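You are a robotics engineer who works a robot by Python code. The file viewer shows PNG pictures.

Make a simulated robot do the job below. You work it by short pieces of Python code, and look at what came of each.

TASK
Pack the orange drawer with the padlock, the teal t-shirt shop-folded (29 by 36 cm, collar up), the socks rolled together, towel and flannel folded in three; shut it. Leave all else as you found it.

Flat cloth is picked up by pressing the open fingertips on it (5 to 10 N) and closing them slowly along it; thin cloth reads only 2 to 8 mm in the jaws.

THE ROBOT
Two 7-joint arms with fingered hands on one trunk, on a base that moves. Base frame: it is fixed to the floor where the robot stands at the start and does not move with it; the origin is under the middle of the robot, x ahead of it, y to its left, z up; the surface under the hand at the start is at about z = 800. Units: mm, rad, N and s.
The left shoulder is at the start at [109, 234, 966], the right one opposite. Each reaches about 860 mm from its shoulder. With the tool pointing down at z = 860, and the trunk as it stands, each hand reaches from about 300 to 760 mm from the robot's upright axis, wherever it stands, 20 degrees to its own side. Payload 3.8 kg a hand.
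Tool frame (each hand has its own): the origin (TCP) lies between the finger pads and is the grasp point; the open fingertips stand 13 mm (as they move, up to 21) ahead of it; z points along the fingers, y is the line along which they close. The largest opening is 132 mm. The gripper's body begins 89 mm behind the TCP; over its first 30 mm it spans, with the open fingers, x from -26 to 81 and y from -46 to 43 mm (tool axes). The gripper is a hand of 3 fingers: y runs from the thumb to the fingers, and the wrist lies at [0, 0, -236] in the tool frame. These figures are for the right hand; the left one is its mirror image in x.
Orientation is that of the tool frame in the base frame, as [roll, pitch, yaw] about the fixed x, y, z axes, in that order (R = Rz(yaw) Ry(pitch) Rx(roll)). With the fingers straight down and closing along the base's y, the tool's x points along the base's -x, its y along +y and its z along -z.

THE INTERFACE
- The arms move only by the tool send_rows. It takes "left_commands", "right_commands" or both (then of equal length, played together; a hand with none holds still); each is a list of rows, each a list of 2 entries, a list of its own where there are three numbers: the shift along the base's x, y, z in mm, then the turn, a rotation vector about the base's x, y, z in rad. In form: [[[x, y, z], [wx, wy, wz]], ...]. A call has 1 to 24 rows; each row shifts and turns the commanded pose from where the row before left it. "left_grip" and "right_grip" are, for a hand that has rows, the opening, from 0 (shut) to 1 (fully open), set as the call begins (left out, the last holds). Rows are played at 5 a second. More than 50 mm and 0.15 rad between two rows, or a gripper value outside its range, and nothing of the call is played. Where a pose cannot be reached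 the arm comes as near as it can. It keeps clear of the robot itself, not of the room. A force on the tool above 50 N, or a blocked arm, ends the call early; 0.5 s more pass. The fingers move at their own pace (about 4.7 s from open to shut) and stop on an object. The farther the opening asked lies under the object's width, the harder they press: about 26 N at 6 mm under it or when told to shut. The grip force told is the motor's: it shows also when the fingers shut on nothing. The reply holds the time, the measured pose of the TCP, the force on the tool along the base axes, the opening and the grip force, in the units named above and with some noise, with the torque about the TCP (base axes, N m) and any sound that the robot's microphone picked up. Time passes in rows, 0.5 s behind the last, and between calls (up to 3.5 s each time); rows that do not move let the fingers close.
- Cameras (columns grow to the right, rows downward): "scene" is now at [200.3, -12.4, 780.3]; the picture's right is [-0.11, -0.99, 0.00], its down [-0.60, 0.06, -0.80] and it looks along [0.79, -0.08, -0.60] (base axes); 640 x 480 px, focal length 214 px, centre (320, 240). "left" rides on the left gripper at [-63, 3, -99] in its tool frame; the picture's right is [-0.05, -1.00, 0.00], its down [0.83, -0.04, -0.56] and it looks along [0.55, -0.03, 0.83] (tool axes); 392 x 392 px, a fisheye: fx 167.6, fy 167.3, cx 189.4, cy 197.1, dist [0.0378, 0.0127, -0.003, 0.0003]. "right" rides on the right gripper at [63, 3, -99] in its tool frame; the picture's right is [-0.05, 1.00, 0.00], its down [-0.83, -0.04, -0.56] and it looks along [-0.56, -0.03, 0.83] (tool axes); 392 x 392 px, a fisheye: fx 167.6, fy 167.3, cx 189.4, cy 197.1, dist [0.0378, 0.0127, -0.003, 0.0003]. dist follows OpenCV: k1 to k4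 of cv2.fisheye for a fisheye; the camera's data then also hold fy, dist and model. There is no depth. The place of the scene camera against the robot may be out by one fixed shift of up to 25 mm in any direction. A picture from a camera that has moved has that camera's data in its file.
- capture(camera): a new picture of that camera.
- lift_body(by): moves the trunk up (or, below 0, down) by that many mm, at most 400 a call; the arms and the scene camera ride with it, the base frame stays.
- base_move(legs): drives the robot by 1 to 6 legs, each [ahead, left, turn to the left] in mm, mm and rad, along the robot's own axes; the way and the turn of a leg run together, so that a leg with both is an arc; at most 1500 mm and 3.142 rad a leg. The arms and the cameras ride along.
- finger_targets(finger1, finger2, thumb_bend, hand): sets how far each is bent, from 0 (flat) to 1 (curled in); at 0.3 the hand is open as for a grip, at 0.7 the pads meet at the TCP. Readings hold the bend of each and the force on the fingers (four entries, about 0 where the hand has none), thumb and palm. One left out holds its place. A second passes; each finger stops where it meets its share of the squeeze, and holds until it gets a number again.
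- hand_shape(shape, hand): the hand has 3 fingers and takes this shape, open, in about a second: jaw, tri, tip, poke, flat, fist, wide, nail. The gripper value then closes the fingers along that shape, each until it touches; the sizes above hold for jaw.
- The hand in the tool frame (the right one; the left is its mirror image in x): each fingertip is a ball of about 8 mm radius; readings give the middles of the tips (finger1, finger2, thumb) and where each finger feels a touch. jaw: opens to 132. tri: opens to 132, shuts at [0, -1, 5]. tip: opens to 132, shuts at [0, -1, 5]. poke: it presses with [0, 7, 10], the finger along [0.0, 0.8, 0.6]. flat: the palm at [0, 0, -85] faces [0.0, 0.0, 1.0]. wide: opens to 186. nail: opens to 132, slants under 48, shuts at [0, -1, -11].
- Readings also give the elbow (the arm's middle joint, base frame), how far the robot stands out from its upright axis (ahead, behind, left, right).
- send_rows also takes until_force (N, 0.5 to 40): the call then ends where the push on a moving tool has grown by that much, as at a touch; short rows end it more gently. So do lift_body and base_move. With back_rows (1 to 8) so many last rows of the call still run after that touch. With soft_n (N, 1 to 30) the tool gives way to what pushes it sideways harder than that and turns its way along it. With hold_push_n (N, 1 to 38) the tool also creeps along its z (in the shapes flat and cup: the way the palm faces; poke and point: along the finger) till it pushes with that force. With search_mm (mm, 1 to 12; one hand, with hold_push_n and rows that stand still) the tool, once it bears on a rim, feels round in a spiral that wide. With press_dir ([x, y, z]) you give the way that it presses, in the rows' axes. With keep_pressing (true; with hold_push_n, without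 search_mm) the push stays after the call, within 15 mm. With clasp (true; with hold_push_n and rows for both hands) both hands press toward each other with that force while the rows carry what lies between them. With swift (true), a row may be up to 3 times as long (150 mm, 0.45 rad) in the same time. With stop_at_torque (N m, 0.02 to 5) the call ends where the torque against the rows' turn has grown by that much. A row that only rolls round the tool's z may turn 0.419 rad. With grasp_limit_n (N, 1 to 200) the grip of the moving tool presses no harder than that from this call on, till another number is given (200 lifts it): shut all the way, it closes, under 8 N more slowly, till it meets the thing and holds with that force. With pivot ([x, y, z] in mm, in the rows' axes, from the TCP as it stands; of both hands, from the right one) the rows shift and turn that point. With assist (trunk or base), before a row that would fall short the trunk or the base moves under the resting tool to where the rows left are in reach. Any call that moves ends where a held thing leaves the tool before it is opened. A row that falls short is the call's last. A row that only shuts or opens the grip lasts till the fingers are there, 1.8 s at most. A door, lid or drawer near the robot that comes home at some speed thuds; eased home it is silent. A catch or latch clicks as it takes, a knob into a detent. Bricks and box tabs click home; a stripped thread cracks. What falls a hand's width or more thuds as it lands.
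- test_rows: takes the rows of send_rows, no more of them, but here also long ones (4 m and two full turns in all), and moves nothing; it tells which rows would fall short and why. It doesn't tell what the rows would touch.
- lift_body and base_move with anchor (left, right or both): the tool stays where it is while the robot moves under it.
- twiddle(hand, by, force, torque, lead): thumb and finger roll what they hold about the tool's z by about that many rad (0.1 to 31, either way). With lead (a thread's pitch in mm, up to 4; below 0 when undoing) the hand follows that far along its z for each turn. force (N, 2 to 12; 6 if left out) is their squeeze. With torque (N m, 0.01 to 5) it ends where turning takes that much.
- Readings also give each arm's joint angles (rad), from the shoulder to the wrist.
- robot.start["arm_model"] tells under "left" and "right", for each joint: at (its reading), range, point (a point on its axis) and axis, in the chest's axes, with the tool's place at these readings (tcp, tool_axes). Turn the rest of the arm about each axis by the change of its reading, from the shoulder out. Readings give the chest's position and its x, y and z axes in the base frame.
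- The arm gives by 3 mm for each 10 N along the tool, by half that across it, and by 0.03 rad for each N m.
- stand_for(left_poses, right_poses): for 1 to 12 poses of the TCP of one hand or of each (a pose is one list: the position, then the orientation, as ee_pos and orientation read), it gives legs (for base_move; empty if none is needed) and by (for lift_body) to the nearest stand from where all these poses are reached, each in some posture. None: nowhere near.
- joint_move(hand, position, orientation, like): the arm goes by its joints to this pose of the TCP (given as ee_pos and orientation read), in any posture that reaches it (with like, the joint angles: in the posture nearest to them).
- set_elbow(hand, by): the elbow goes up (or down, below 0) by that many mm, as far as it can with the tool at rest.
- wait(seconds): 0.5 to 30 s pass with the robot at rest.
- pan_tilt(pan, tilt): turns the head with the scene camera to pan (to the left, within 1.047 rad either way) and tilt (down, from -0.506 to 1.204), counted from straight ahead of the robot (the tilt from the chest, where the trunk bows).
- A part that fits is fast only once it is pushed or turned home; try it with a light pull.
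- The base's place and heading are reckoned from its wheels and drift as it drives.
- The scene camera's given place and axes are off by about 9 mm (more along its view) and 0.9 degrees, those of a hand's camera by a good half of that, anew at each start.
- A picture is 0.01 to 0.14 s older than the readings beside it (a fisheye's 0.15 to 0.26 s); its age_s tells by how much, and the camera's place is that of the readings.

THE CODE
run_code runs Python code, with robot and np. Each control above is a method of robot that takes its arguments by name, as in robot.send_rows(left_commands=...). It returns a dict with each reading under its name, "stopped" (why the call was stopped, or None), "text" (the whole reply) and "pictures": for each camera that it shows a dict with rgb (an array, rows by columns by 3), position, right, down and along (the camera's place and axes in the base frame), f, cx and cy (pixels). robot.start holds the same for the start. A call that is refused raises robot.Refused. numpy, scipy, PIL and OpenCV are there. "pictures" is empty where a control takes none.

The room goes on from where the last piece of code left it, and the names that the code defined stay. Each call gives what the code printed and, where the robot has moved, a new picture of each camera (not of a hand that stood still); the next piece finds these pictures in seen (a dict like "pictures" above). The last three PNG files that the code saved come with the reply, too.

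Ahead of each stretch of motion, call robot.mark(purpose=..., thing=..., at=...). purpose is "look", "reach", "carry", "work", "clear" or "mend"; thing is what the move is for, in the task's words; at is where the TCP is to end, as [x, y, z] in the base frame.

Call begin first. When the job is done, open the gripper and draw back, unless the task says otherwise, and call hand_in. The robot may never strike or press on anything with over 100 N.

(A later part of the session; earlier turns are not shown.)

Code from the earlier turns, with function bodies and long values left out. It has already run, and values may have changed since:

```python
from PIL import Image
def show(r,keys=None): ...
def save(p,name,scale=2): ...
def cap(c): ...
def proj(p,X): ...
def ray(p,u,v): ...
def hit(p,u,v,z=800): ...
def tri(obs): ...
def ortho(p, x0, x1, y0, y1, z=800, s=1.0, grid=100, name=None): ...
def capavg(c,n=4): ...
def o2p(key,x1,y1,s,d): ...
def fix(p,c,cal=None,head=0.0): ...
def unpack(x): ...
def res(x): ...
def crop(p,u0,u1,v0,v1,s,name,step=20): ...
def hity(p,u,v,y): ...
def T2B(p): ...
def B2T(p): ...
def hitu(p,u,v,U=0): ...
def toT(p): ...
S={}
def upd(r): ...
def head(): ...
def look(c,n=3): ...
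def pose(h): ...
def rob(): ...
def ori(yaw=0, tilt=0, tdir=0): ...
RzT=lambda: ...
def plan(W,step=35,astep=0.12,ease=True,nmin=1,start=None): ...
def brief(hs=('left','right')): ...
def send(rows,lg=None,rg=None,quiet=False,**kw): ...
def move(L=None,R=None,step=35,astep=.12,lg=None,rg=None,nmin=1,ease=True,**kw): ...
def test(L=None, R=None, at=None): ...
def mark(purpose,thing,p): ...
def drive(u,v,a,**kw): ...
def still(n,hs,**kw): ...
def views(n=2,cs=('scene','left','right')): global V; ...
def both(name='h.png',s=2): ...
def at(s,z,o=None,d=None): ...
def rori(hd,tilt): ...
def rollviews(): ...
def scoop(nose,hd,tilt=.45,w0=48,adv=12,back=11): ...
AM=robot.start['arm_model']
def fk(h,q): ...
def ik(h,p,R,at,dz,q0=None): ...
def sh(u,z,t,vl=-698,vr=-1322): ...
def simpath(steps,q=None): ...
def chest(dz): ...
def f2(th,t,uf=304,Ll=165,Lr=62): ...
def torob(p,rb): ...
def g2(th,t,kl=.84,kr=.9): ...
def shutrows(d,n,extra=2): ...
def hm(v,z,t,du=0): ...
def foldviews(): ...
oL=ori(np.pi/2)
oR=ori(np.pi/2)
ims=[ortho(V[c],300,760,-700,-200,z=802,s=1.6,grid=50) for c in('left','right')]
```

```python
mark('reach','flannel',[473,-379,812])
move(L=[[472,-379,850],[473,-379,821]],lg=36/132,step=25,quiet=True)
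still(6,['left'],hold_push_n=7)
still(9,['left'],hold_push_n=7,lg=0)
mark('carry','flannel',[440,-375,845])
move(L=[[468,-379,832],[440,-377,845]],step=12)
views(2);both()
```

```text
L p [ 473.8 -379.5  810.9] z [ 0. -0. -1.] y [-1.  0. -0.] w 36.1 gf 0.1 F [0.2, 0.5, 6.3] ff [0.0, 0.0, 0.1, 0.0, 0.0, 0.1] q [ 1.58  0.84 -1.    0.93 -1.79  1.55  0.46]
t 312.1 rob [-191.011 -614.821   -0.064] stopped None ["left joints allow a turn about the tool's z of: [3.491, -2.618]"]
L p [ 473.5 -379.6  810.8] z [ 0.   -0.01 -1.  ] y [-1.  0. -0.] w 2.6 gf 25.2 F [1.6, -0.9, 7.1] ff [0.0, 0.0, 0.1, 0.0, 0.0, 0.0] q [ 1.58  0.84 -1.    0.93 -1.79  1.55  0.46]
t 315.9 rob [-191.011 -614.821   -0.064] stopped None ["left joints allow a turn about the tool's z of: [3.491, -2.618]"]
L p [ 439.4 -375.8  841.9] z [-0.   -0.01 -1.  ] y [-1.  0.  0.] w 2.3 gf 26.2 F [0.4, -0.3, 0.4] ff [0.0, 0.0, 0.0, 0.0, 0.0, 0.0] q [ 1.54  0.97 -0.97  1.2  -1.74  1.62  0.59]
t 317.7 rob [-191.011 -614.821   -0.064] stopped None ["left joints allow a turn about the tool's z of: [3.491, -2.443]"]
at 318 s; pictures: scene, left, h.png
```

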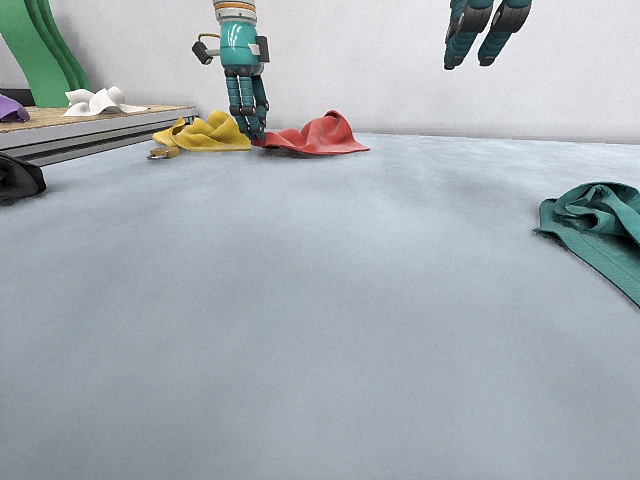

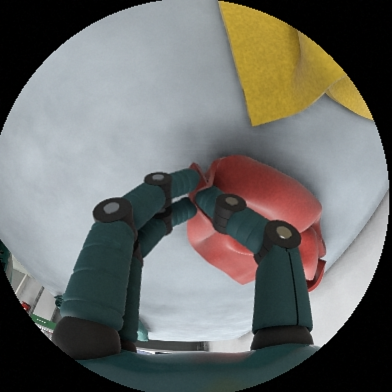

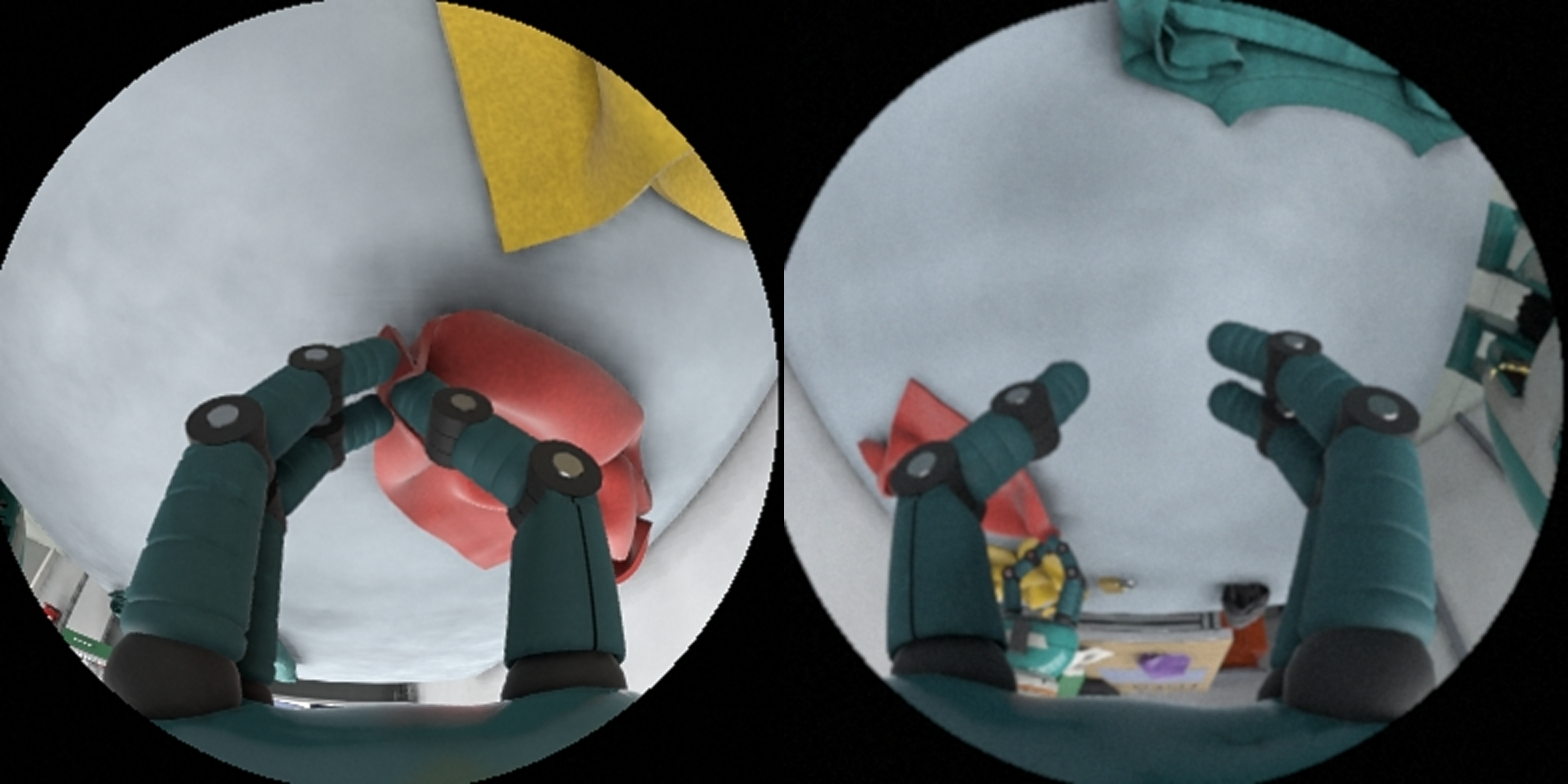

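```python
mark('carry','flannel',[130,-375,838])
move(L=[[290,-420,840],[130,-375,838]],step=28)
views(3);both()
ims=[ortho(V[c],50,600,-750,-250,z=802,s=1.5,grid=50) for c in('left','right')]
Image.fromarray(np.hstack(ims)).save('b.png')
```

```text
L p [ 130.7 -376.5  838. ] z [-0.  0. -1.] y [-1. -0.  0.] w 2.1 gf 25.7 F [0.0, -0.3, 0.4] ff [0.0, 0.0, 0.0, 0.0, 0.0, 0.1] q [ 0.67  1.08 -0.19  2.51 -1.8   2.01  1.25]
t 322.0 rob [-191.011 -614.821   -0.064] stopped None ["left joints allow a turn about the tool's z of: [0.0, -1.745]"]
at 322 s; pictures: scene, left, h.png, b.png
```

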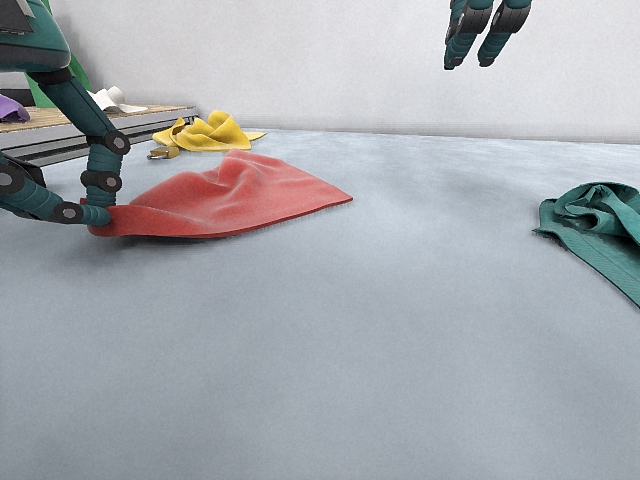

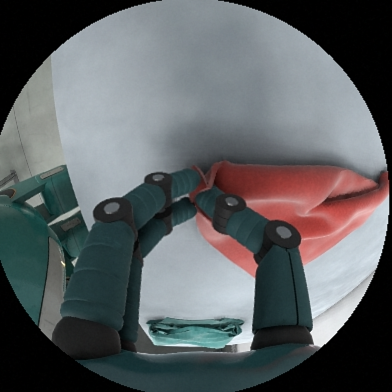

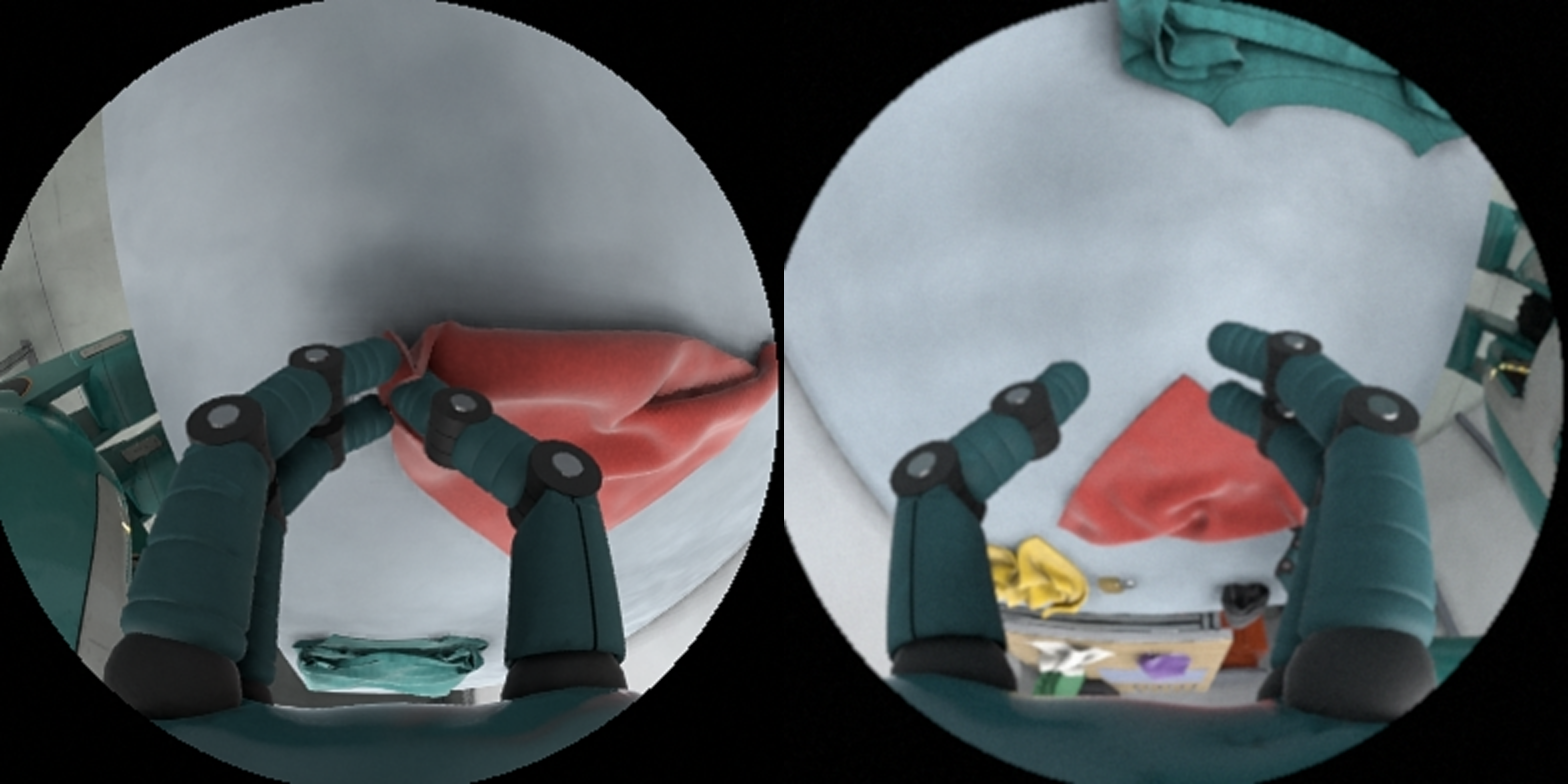

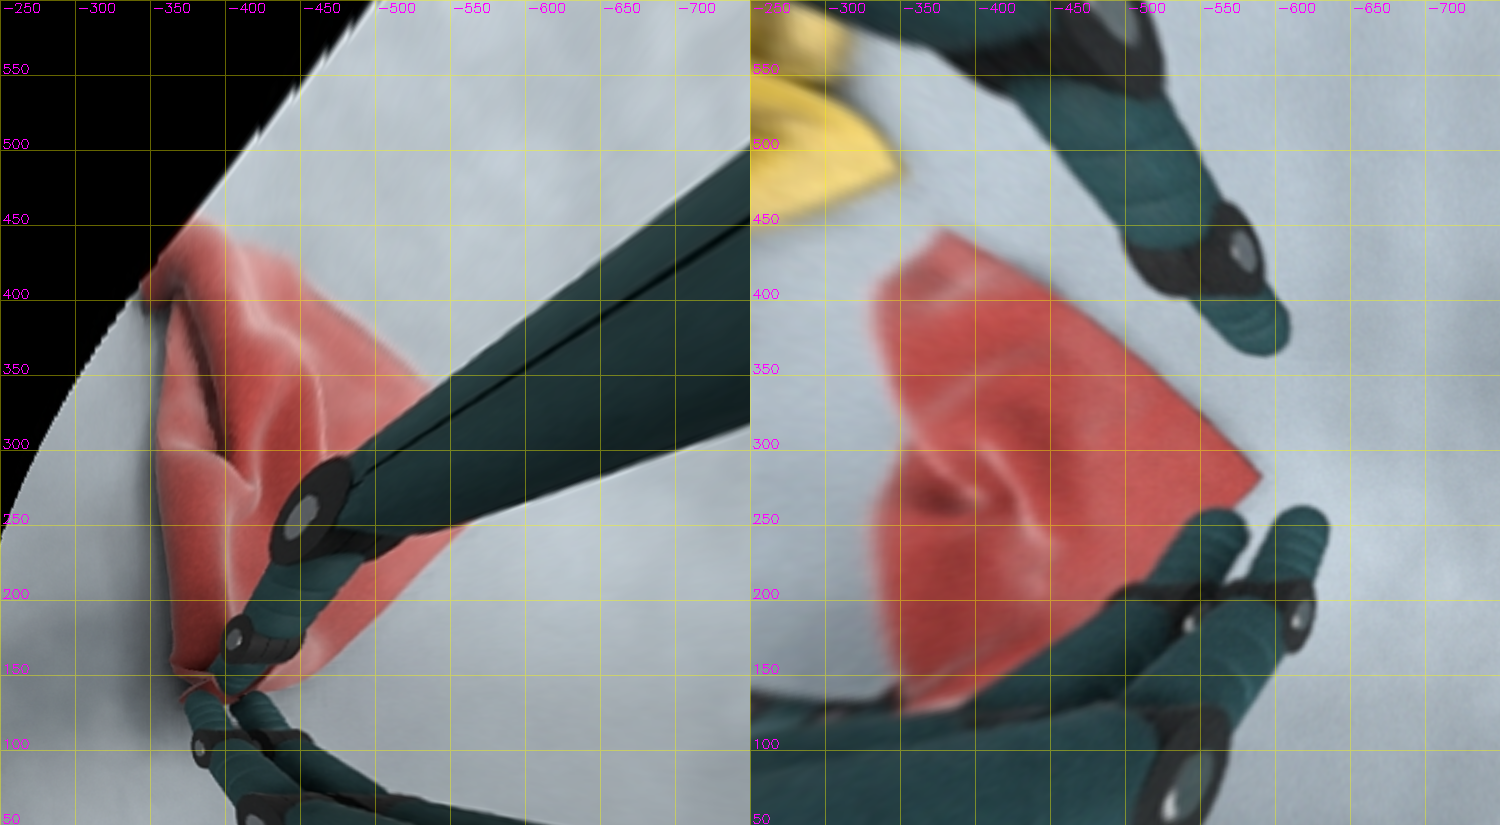

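```python
print(hit(V['scene'],353,199,800))
o2=ori(np.pi/2+0.76)
test(R=[([278,-568,865],o2),[280,-561,812]])
mark('reach','flannel',[281,-561,814])
move(R=[([279,-565,862],o2)],rg=36/132)
views(3);both()
ims=[ortho(V[c],150,400,-700,-450,z=802,s=3,grid=25) for c in('left','right')]
Image.fromarray(np.hstack(ims)).save('b.png')
```

```text
[ 277.143 -581.355  800.   ]
every row is in reach
R p [ 279.5 -566.5  861.7] z [ 0. -0. -1.] y [-0.73 -0.68 -0.  ] w 36.9 gf 0.0 F [-0.5, -0.4, 0.0] ff [0.1, 0.0, 0.0, 0.0, 0.0, 0.0] q [ 1.88  0.41 -1.27  1.45  1.5  -1.58 -2.52]
t 324.6 rob [-191.011 -614.821   -0.064] stopped None ["right joints allow a turn about the tool's z of: [5.585, -0.349]"]
at 325 s; pictures: scene, right, h.png, b.png
```

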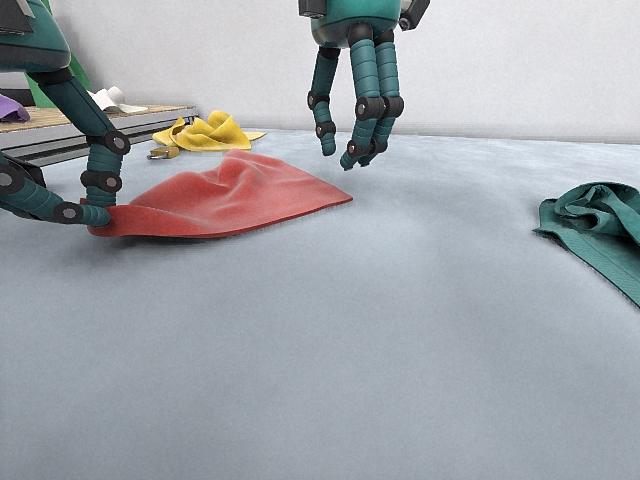

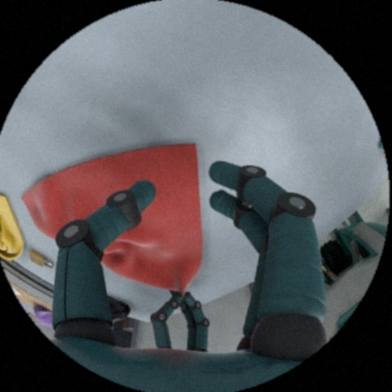

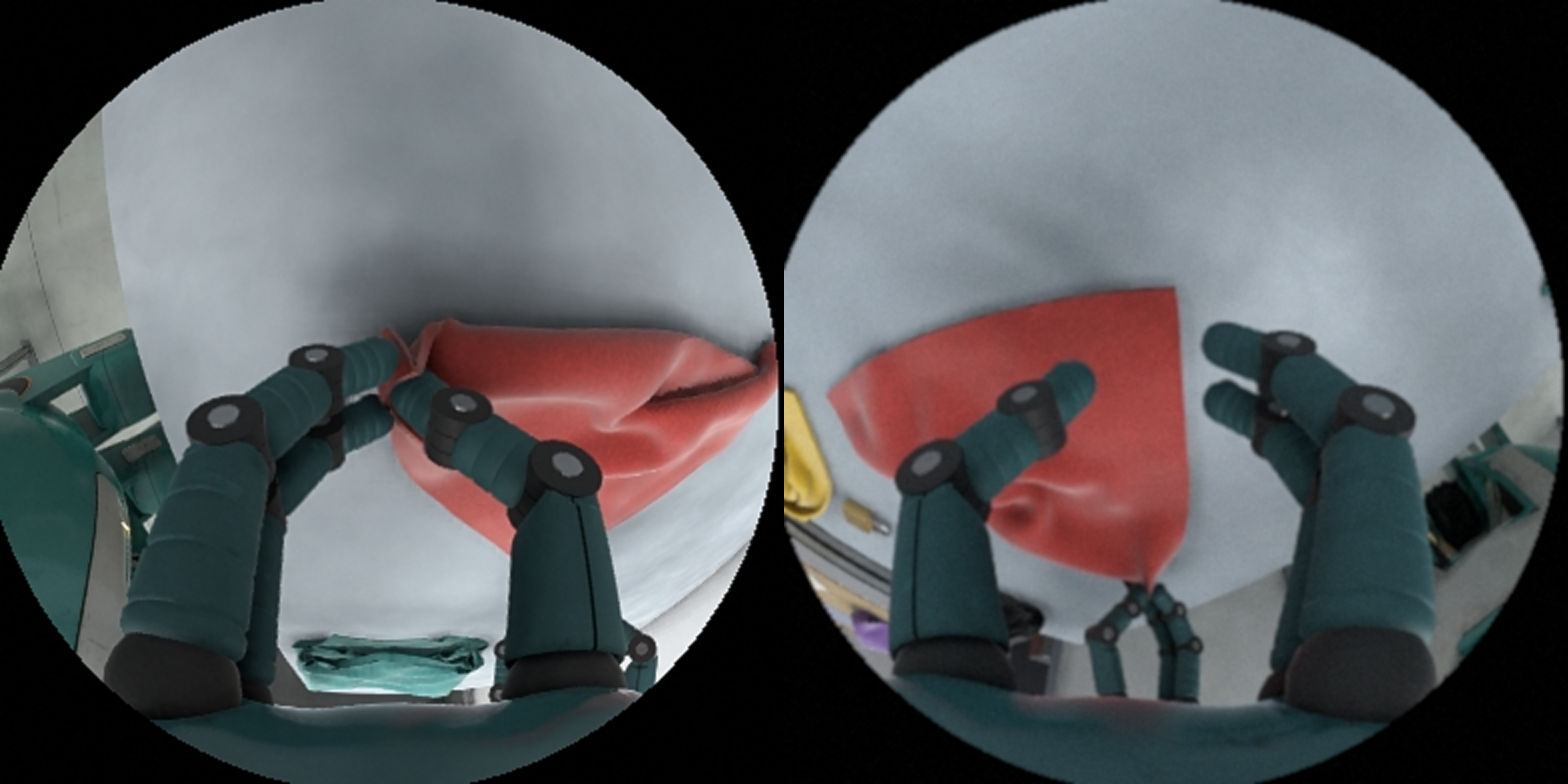

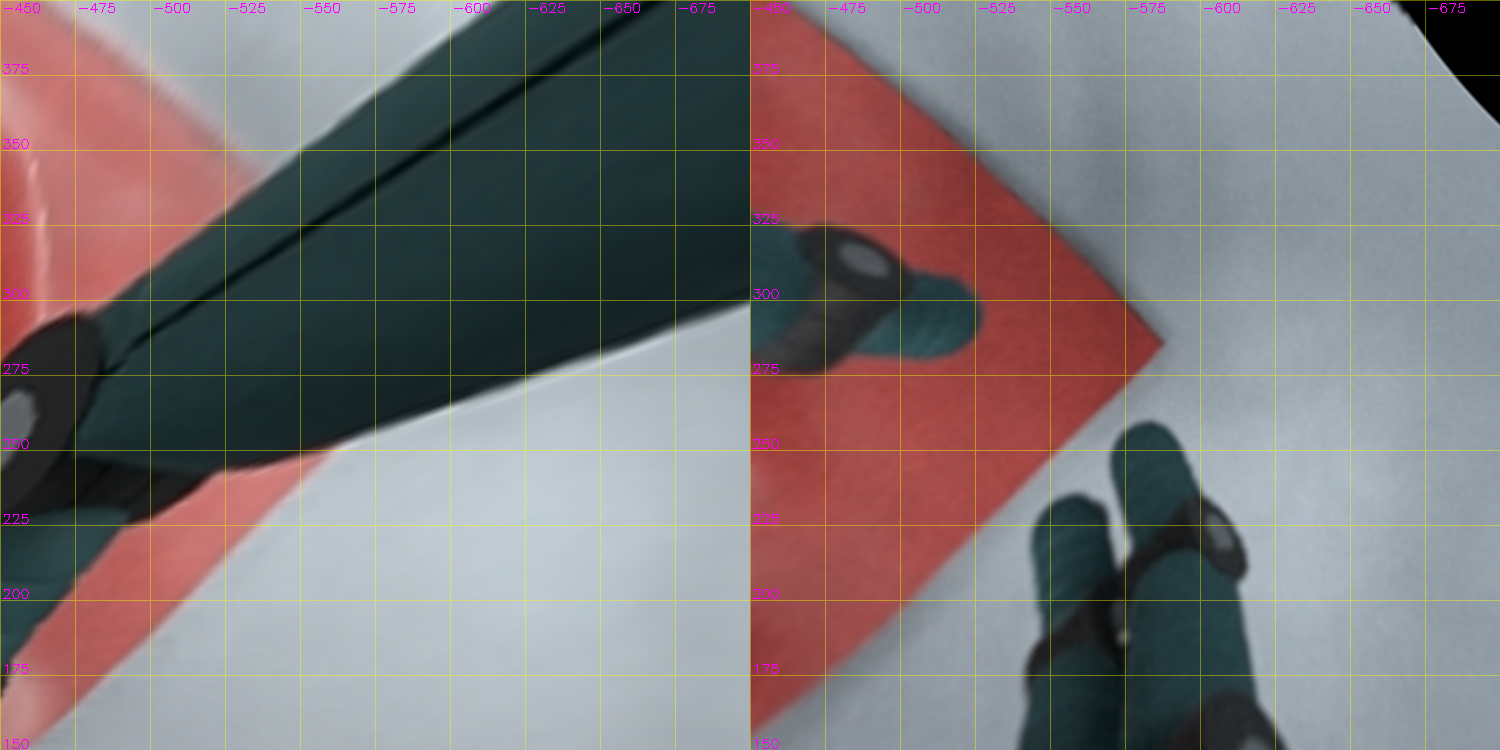

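```python
move(R=[[285,-561,823]],step=20,quiet=True)
still(6,['right'],hold_push_n=7)
still(9,['right'],hold_push_n=7,rg=0)
mark('carry','flannel',[330,-493,1060])
move(L=[[160,-385,865],([250,-440,970],oL),([335,-497,1062],oL)],R=[[290,-575,860],([305,-660,970],ori(np.pi/2+.25)),([320,-737,1062],oR)],step=28)
views(3);both()
```

```text
R p [ 285.  -560.1  813.4] z [ 0.01  0.   -1.  ] y [-0.73 -0.68 -0.01] w 36.7 gf 0.1 F [0.3, -1.2, 7.5] ff [0.0, 0.1, 0.0, 0.0, 0.0, 0.1] q [ 1.83  0.36 -1.33  1.39  1.44 -1.49 -2.54]
t 326.8 rob [-191.011 -614.821   -0.064] stopped None ["right joints allow a turn about the tool's z of: [5.76, -0.349]"]
R p [ 284.6 -560.2  813.4] z [ 0.  0. -1.] y [-0.73 -0.69 -0.01] w 1.8 gf 26.4 F [-1.5, -1.3, 7.8] ff [0.1, 0.0, 0.0, 0.0, 0.0, 0.1] q [ 1.82  0.36 -1.33  1.38  1.45 -1.5  -2.55]
t 331.0 rob [-191.011 -614.821   -0.064] stopped None ["right joints allow a turn about the tool's z of: [5.76, -0.349]"]
L p [ 333.9 -496.5 1061.4] z [ 0.   -0.01 -1.  ] y [-1.  0. -0.] w 2.1 gf 25.4 F [0.1, -0.1, 0.0] ff [0.1, 0.0, 0.0, 0.0, 0.1, 0.0] q [ 2.09  1.06 -1.2   1.57 -1.29  1.8   1.09]
R p [ 319.3 -737.4 1058.2] z [-0.01  0.   -1.  ] y [-1.   -0.    0.01] w 1.3 gf 26.4 F [-0.5, -0.4, -0.4] ff [0.1, 0.0, 0.0, 0.1, 0.0, 0.0] q [ 2.12  0.88 -1.19  1.48  1.83 -1.81 -2.09]
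t 334.3 rob [-191.011 -614.821   -0.064] stopped None ["left joints allow a turn about the tool's z of: [4.014, -1.92]", "right joints allow a turn about the tool's z of: [5.236, -0.873]"]
at 336 s; pictures: scene, right, left, h.png
```

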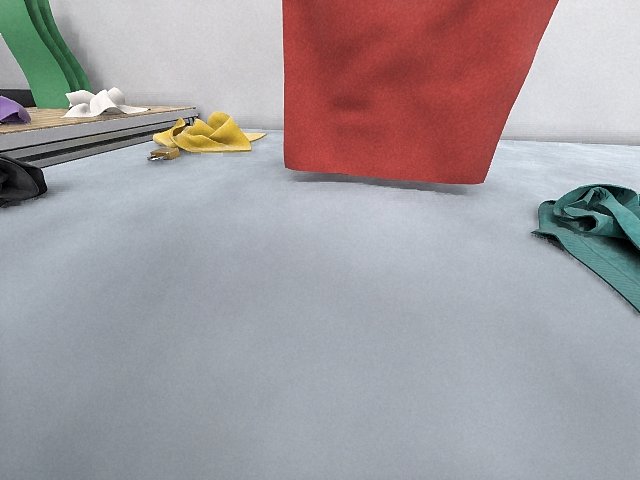

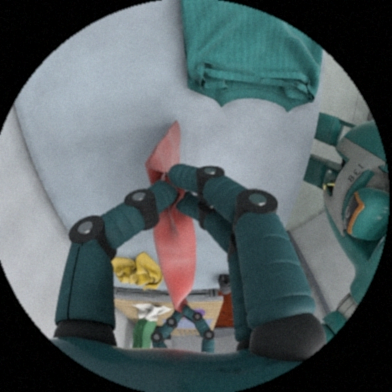

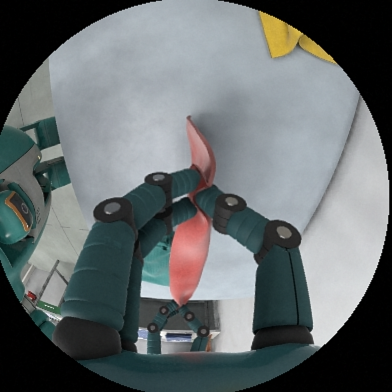

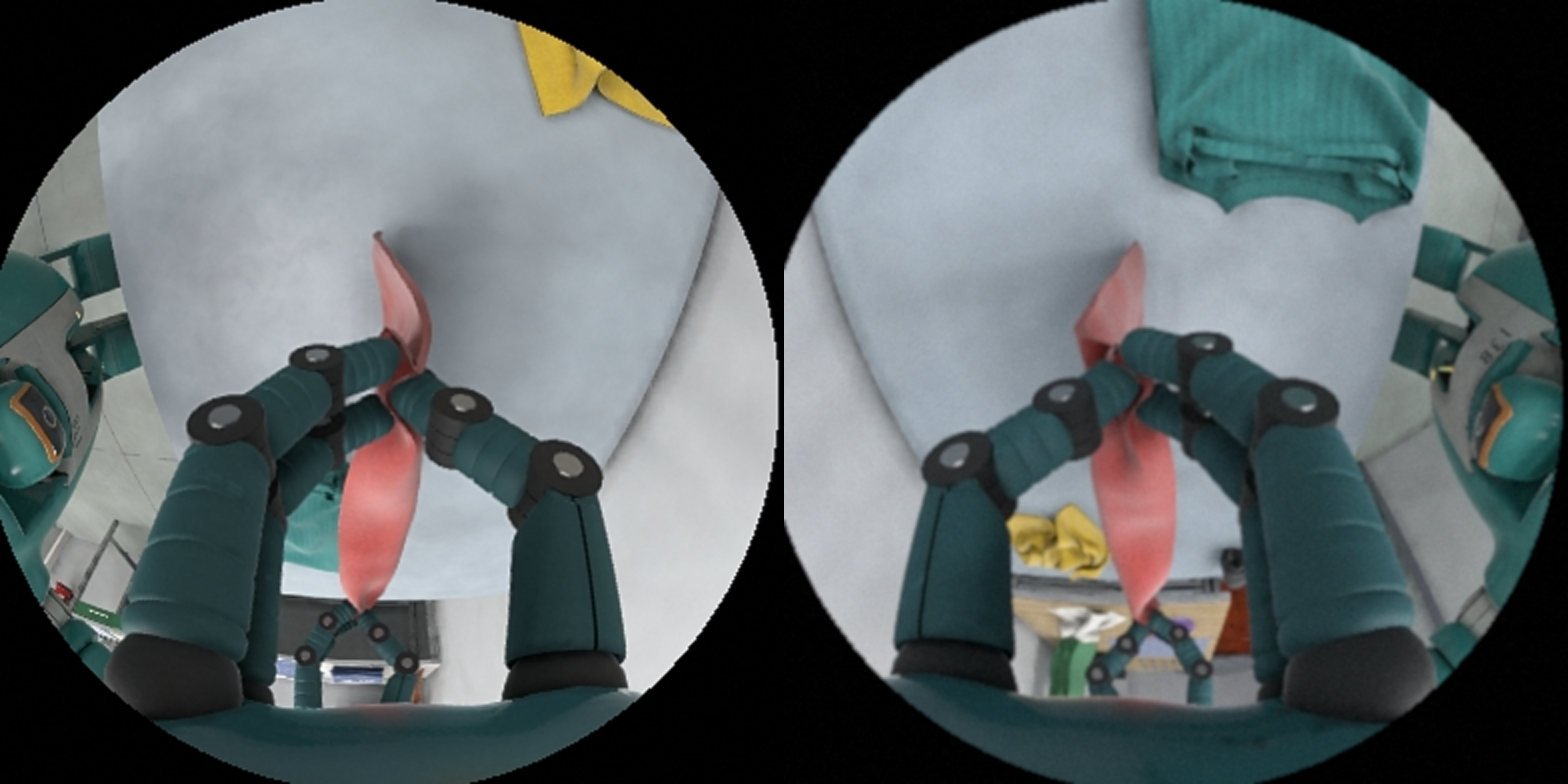

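```python
print(tri([(V['scene'],285,167),(V['left'],189,116)]))
print(tri([(V['scene'],483,183),(V['right'],176.5,120)]))
print(V['scene']['position'])
```

```text
(array([ 332.342, -471.116,  819.315]), [0.6390213861148112, 0.6390213861148053])
(array([ 337.423, -754.036,  814.125]), [2.765189470793636, 2.7651894707938394])
[  17.08  -592.089  925.035]
at 336 s; pictures: none, as the robot has not moved
```

```python
mark('carry','flannel',[230,-473,1128])
upd(robot.lift_body(by=68))
drive(-290,-595,0.0)
def fl(u,z,t=0,vl=-472,vr=-716): 
    o=ori(np.pi/2,abs(t),np.pi if t>0 else 0);return ([u,vl,z],o),([u,vr,z],o)
w=[fl(228,1046),fl(120,950),fl(22,862),fl(60,845,.25),fl(103,828,.4)]
test([a for a,b in w],[b for a,b in w])
```

```text
L p [ 225.5 -437.5 1128.8] z [-0. -0. -1.] y [-1.   -0.06  0.  ] w 2.1 gf 26.2 F [-0.1, -0.5, 0.3] ff [0.1, 0.1, 0.0, 0.0, 0.1, 0.1] q [ 1.8   0.87 -1.13  1.33 -1.4   1.85  0.95]
R p [ 226.3 -679.1 1125.6] z [-0. -0. -1.] y [-1.   -0.06  0.  ] w 1.3 gf 26.0 F [-0.3, -0.1, -0.7] ff [0.0, 0.0, 0.0, 0.0, 0.0, 0.1] q [ 1.72  0.63 -0.86  1.24  1.52 -2.01 -2.22]
t 339.9 rob [-293.94  -592.26     0.004] stopped None []
every row is in reach
at 341 s; pictures: scene, right, left
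```

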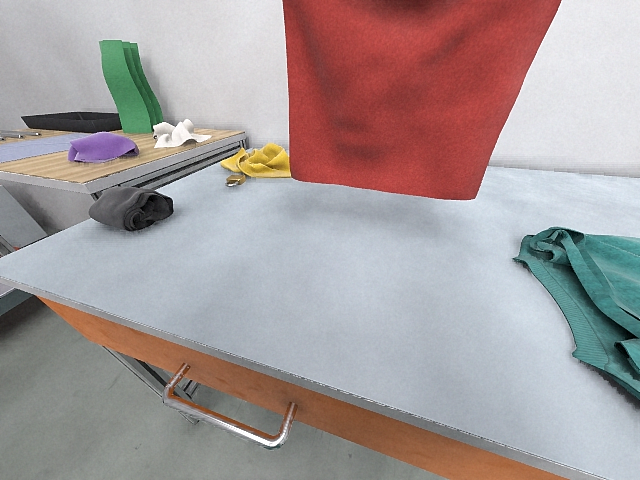

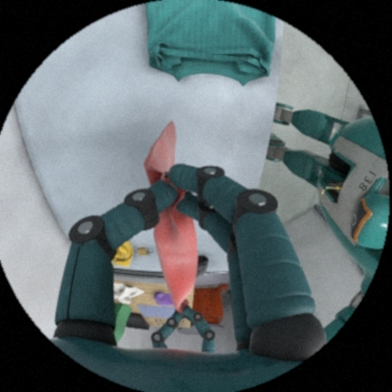

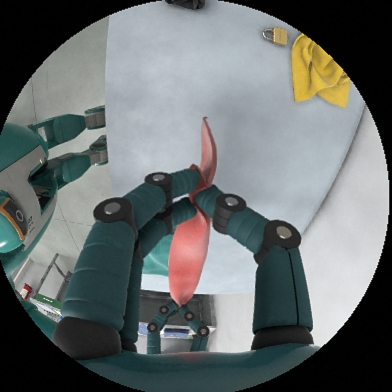

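```python
mark('work','flannel',[30,-472,868])
w=[fl(240,1060),fl(226,1038),fl(128,953),fl(32,870)]
move(L=[a for a,b in w],R=[b for a,b in w],step=20)
def flviews(u0=-20,u1=330,v0=-800,v1=-400,z=802,s=2):
    views(3);both()
    ortho(V['scene'],u0,u1,v0,v1,z=z-3,s=s,grid=50,name='a.png')
    ims=[ortho(V[c],u0,u1,v0,v1,z=z,s=s,grid=50) for c in('left','right')]
    Image.fromarray(np.hstack(ims)).save('b.png')
flviews()
```

```text
L p [  32.  -471.3  870.1] z [-0.   -0.01 -1.  ] y [-1. -0.  0.] w 2.1 gf 25.9 F [0.2, -0.6, 0.4] ff [0.1, 0.0, 0.1, 0.1, 0.1, 0.0] q [ 1.36  0.94 -1.36  2.21 -1.79  1.43  1.56]
R p [  31.2 -715.6  870.4] z [-0.    0.01 -1.  ] y [-1.  0.  0.] w 1.3 gf 26.0 F [-0.2, -0.1, -0.3] ff [0.0, 0.0, 0.1, 0.0, 0.1, 0.0] q [ 1.24  0.92 -1.22  2.22  1.32 -1.54 -1.6 ]
t 346.3 rob [-294.152 -592.19     0.004] stopped None ["left joints allow a turn about the tool's z of: [4.538, -1.396]", "right joints allow a turn about the tool's z of: [4.712, -1.396]"]
at 346 s; pictures: scene, right, left, h.png, a.png, b.png
```

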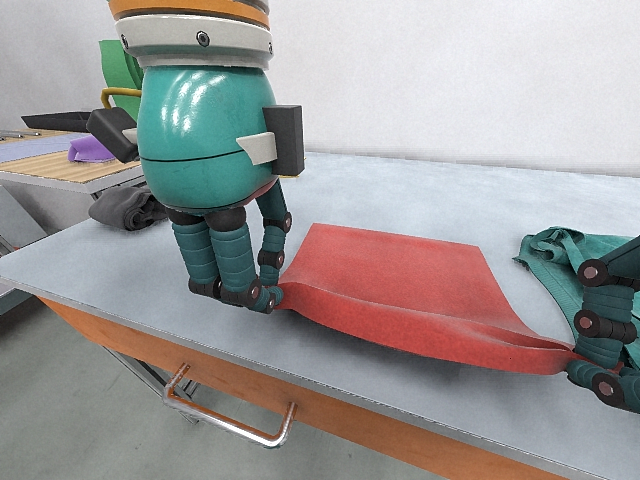

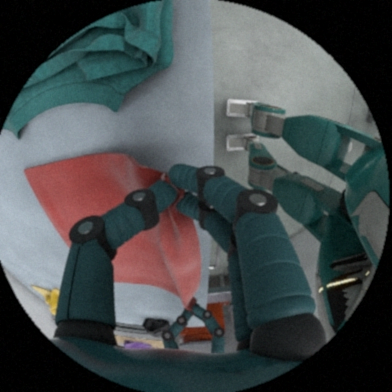

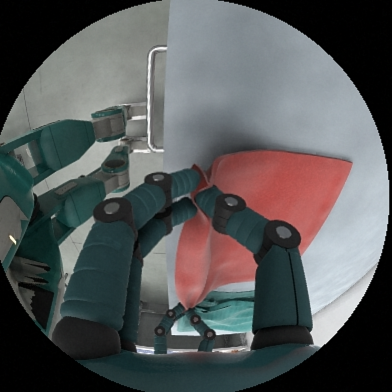

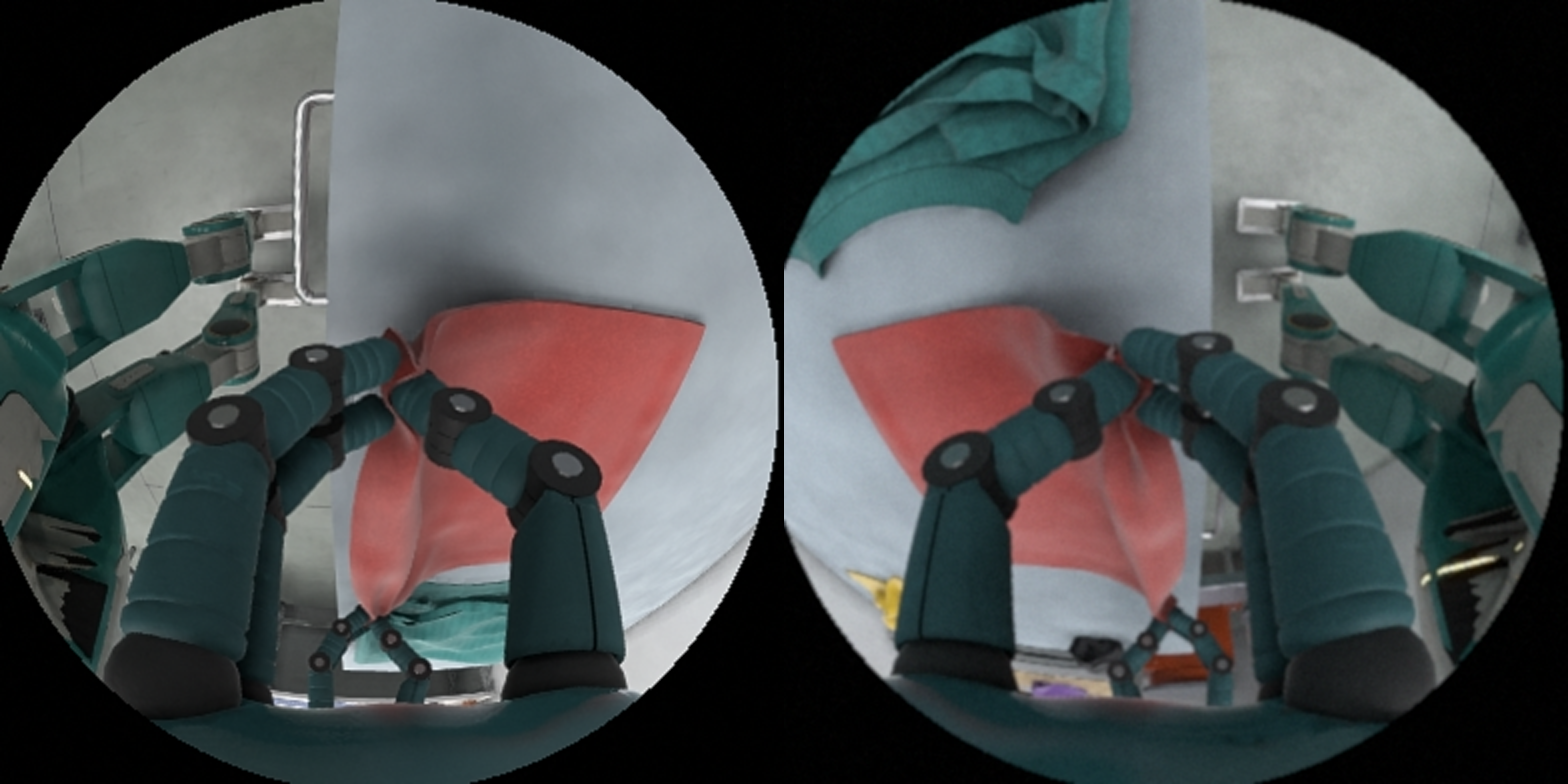

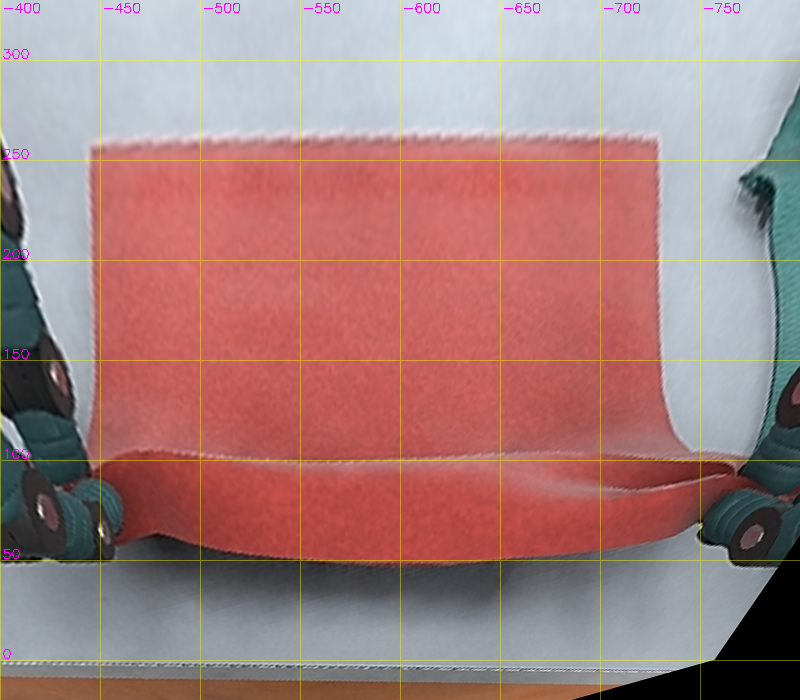

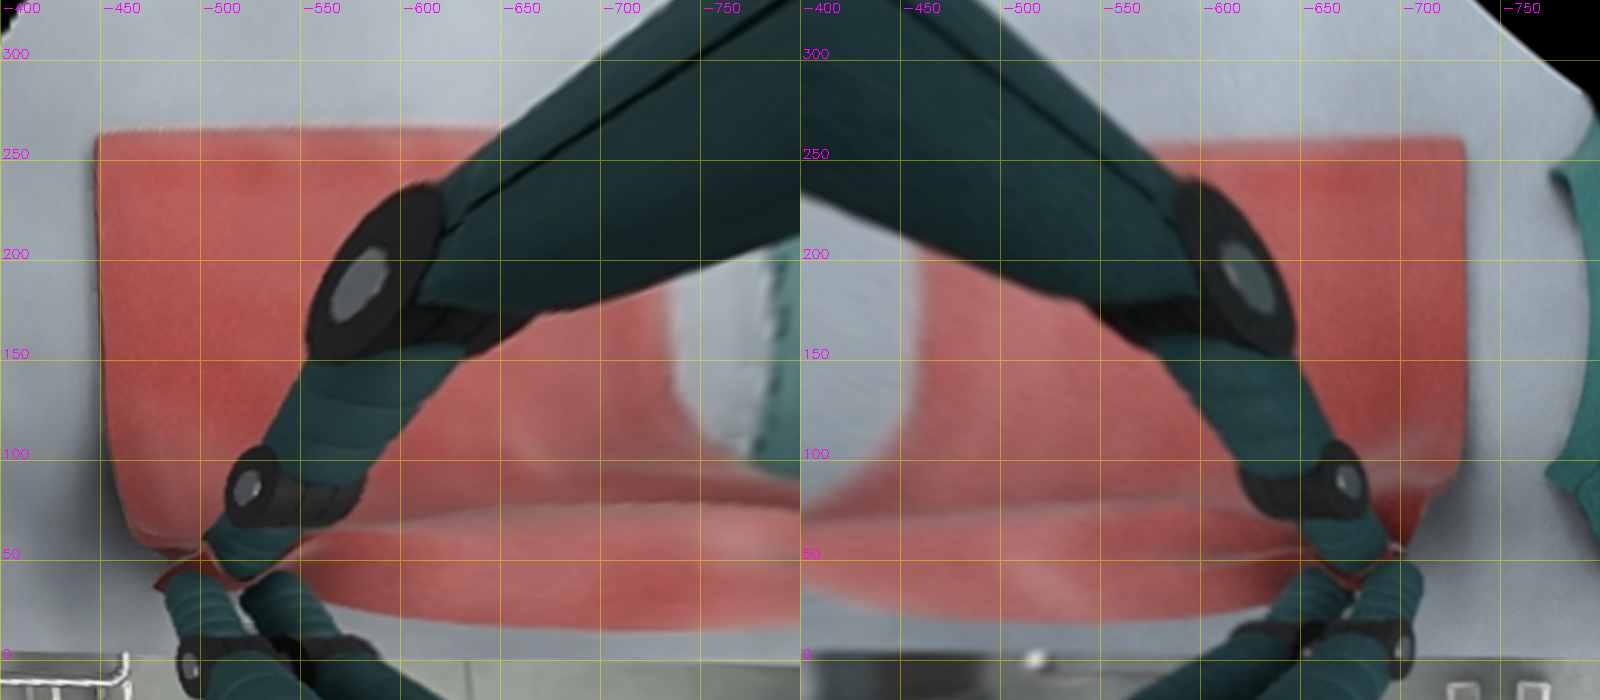

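```python
mark('work','flannel',[116,-472,828])
w=[fl(50,852,.25,-472,-714),fl(82,840,.5,-473,-713),fl(114,829,.7,-473,-712)]
test([a for a,b in w],[b for a,b in w])
move(L=[a for a,b in w],R=[b for a,b in w],step=14,astep=.09)
flviews()
```

```text
every row is in reach
L p [ 113.7 -473.5  829.2] z [-0.64  0.   -0.77] y [-0.77  0.    0.64] w 2.1 gf 25.7 F [-0.5, -0.5, 0.4] ff [0.0, 0.1, 0.0, 0.0, 0.1, 0.1] q [ 1.36  0.51 -1.36  0.99 -1.24  1.8   0.74]
R p [ 114.3 -711.9  829. ] z [-0.64 -0.   -0.77] y [-0.77 -0.    0.64] w 1.3 gf 25.8 F [-0.8, -0.1, -0.1] ff [0.1, 0.1, 0.0, 0.0, 0.0, 0.1] q [ 1.31  0.5  -1.24  1.    1.8  -1.86 -2.37]
t 348.9 rob [-294.152 -592.19     0.004] stopped None ["left joints allow a turn about the tool's z of: [3.665, -2.269]", "right joints allow a turn about the tool's z of: [5.76, -0.524]"]
at 349 s; pictures: scene, right, left, h.png, a.png, b.png
```

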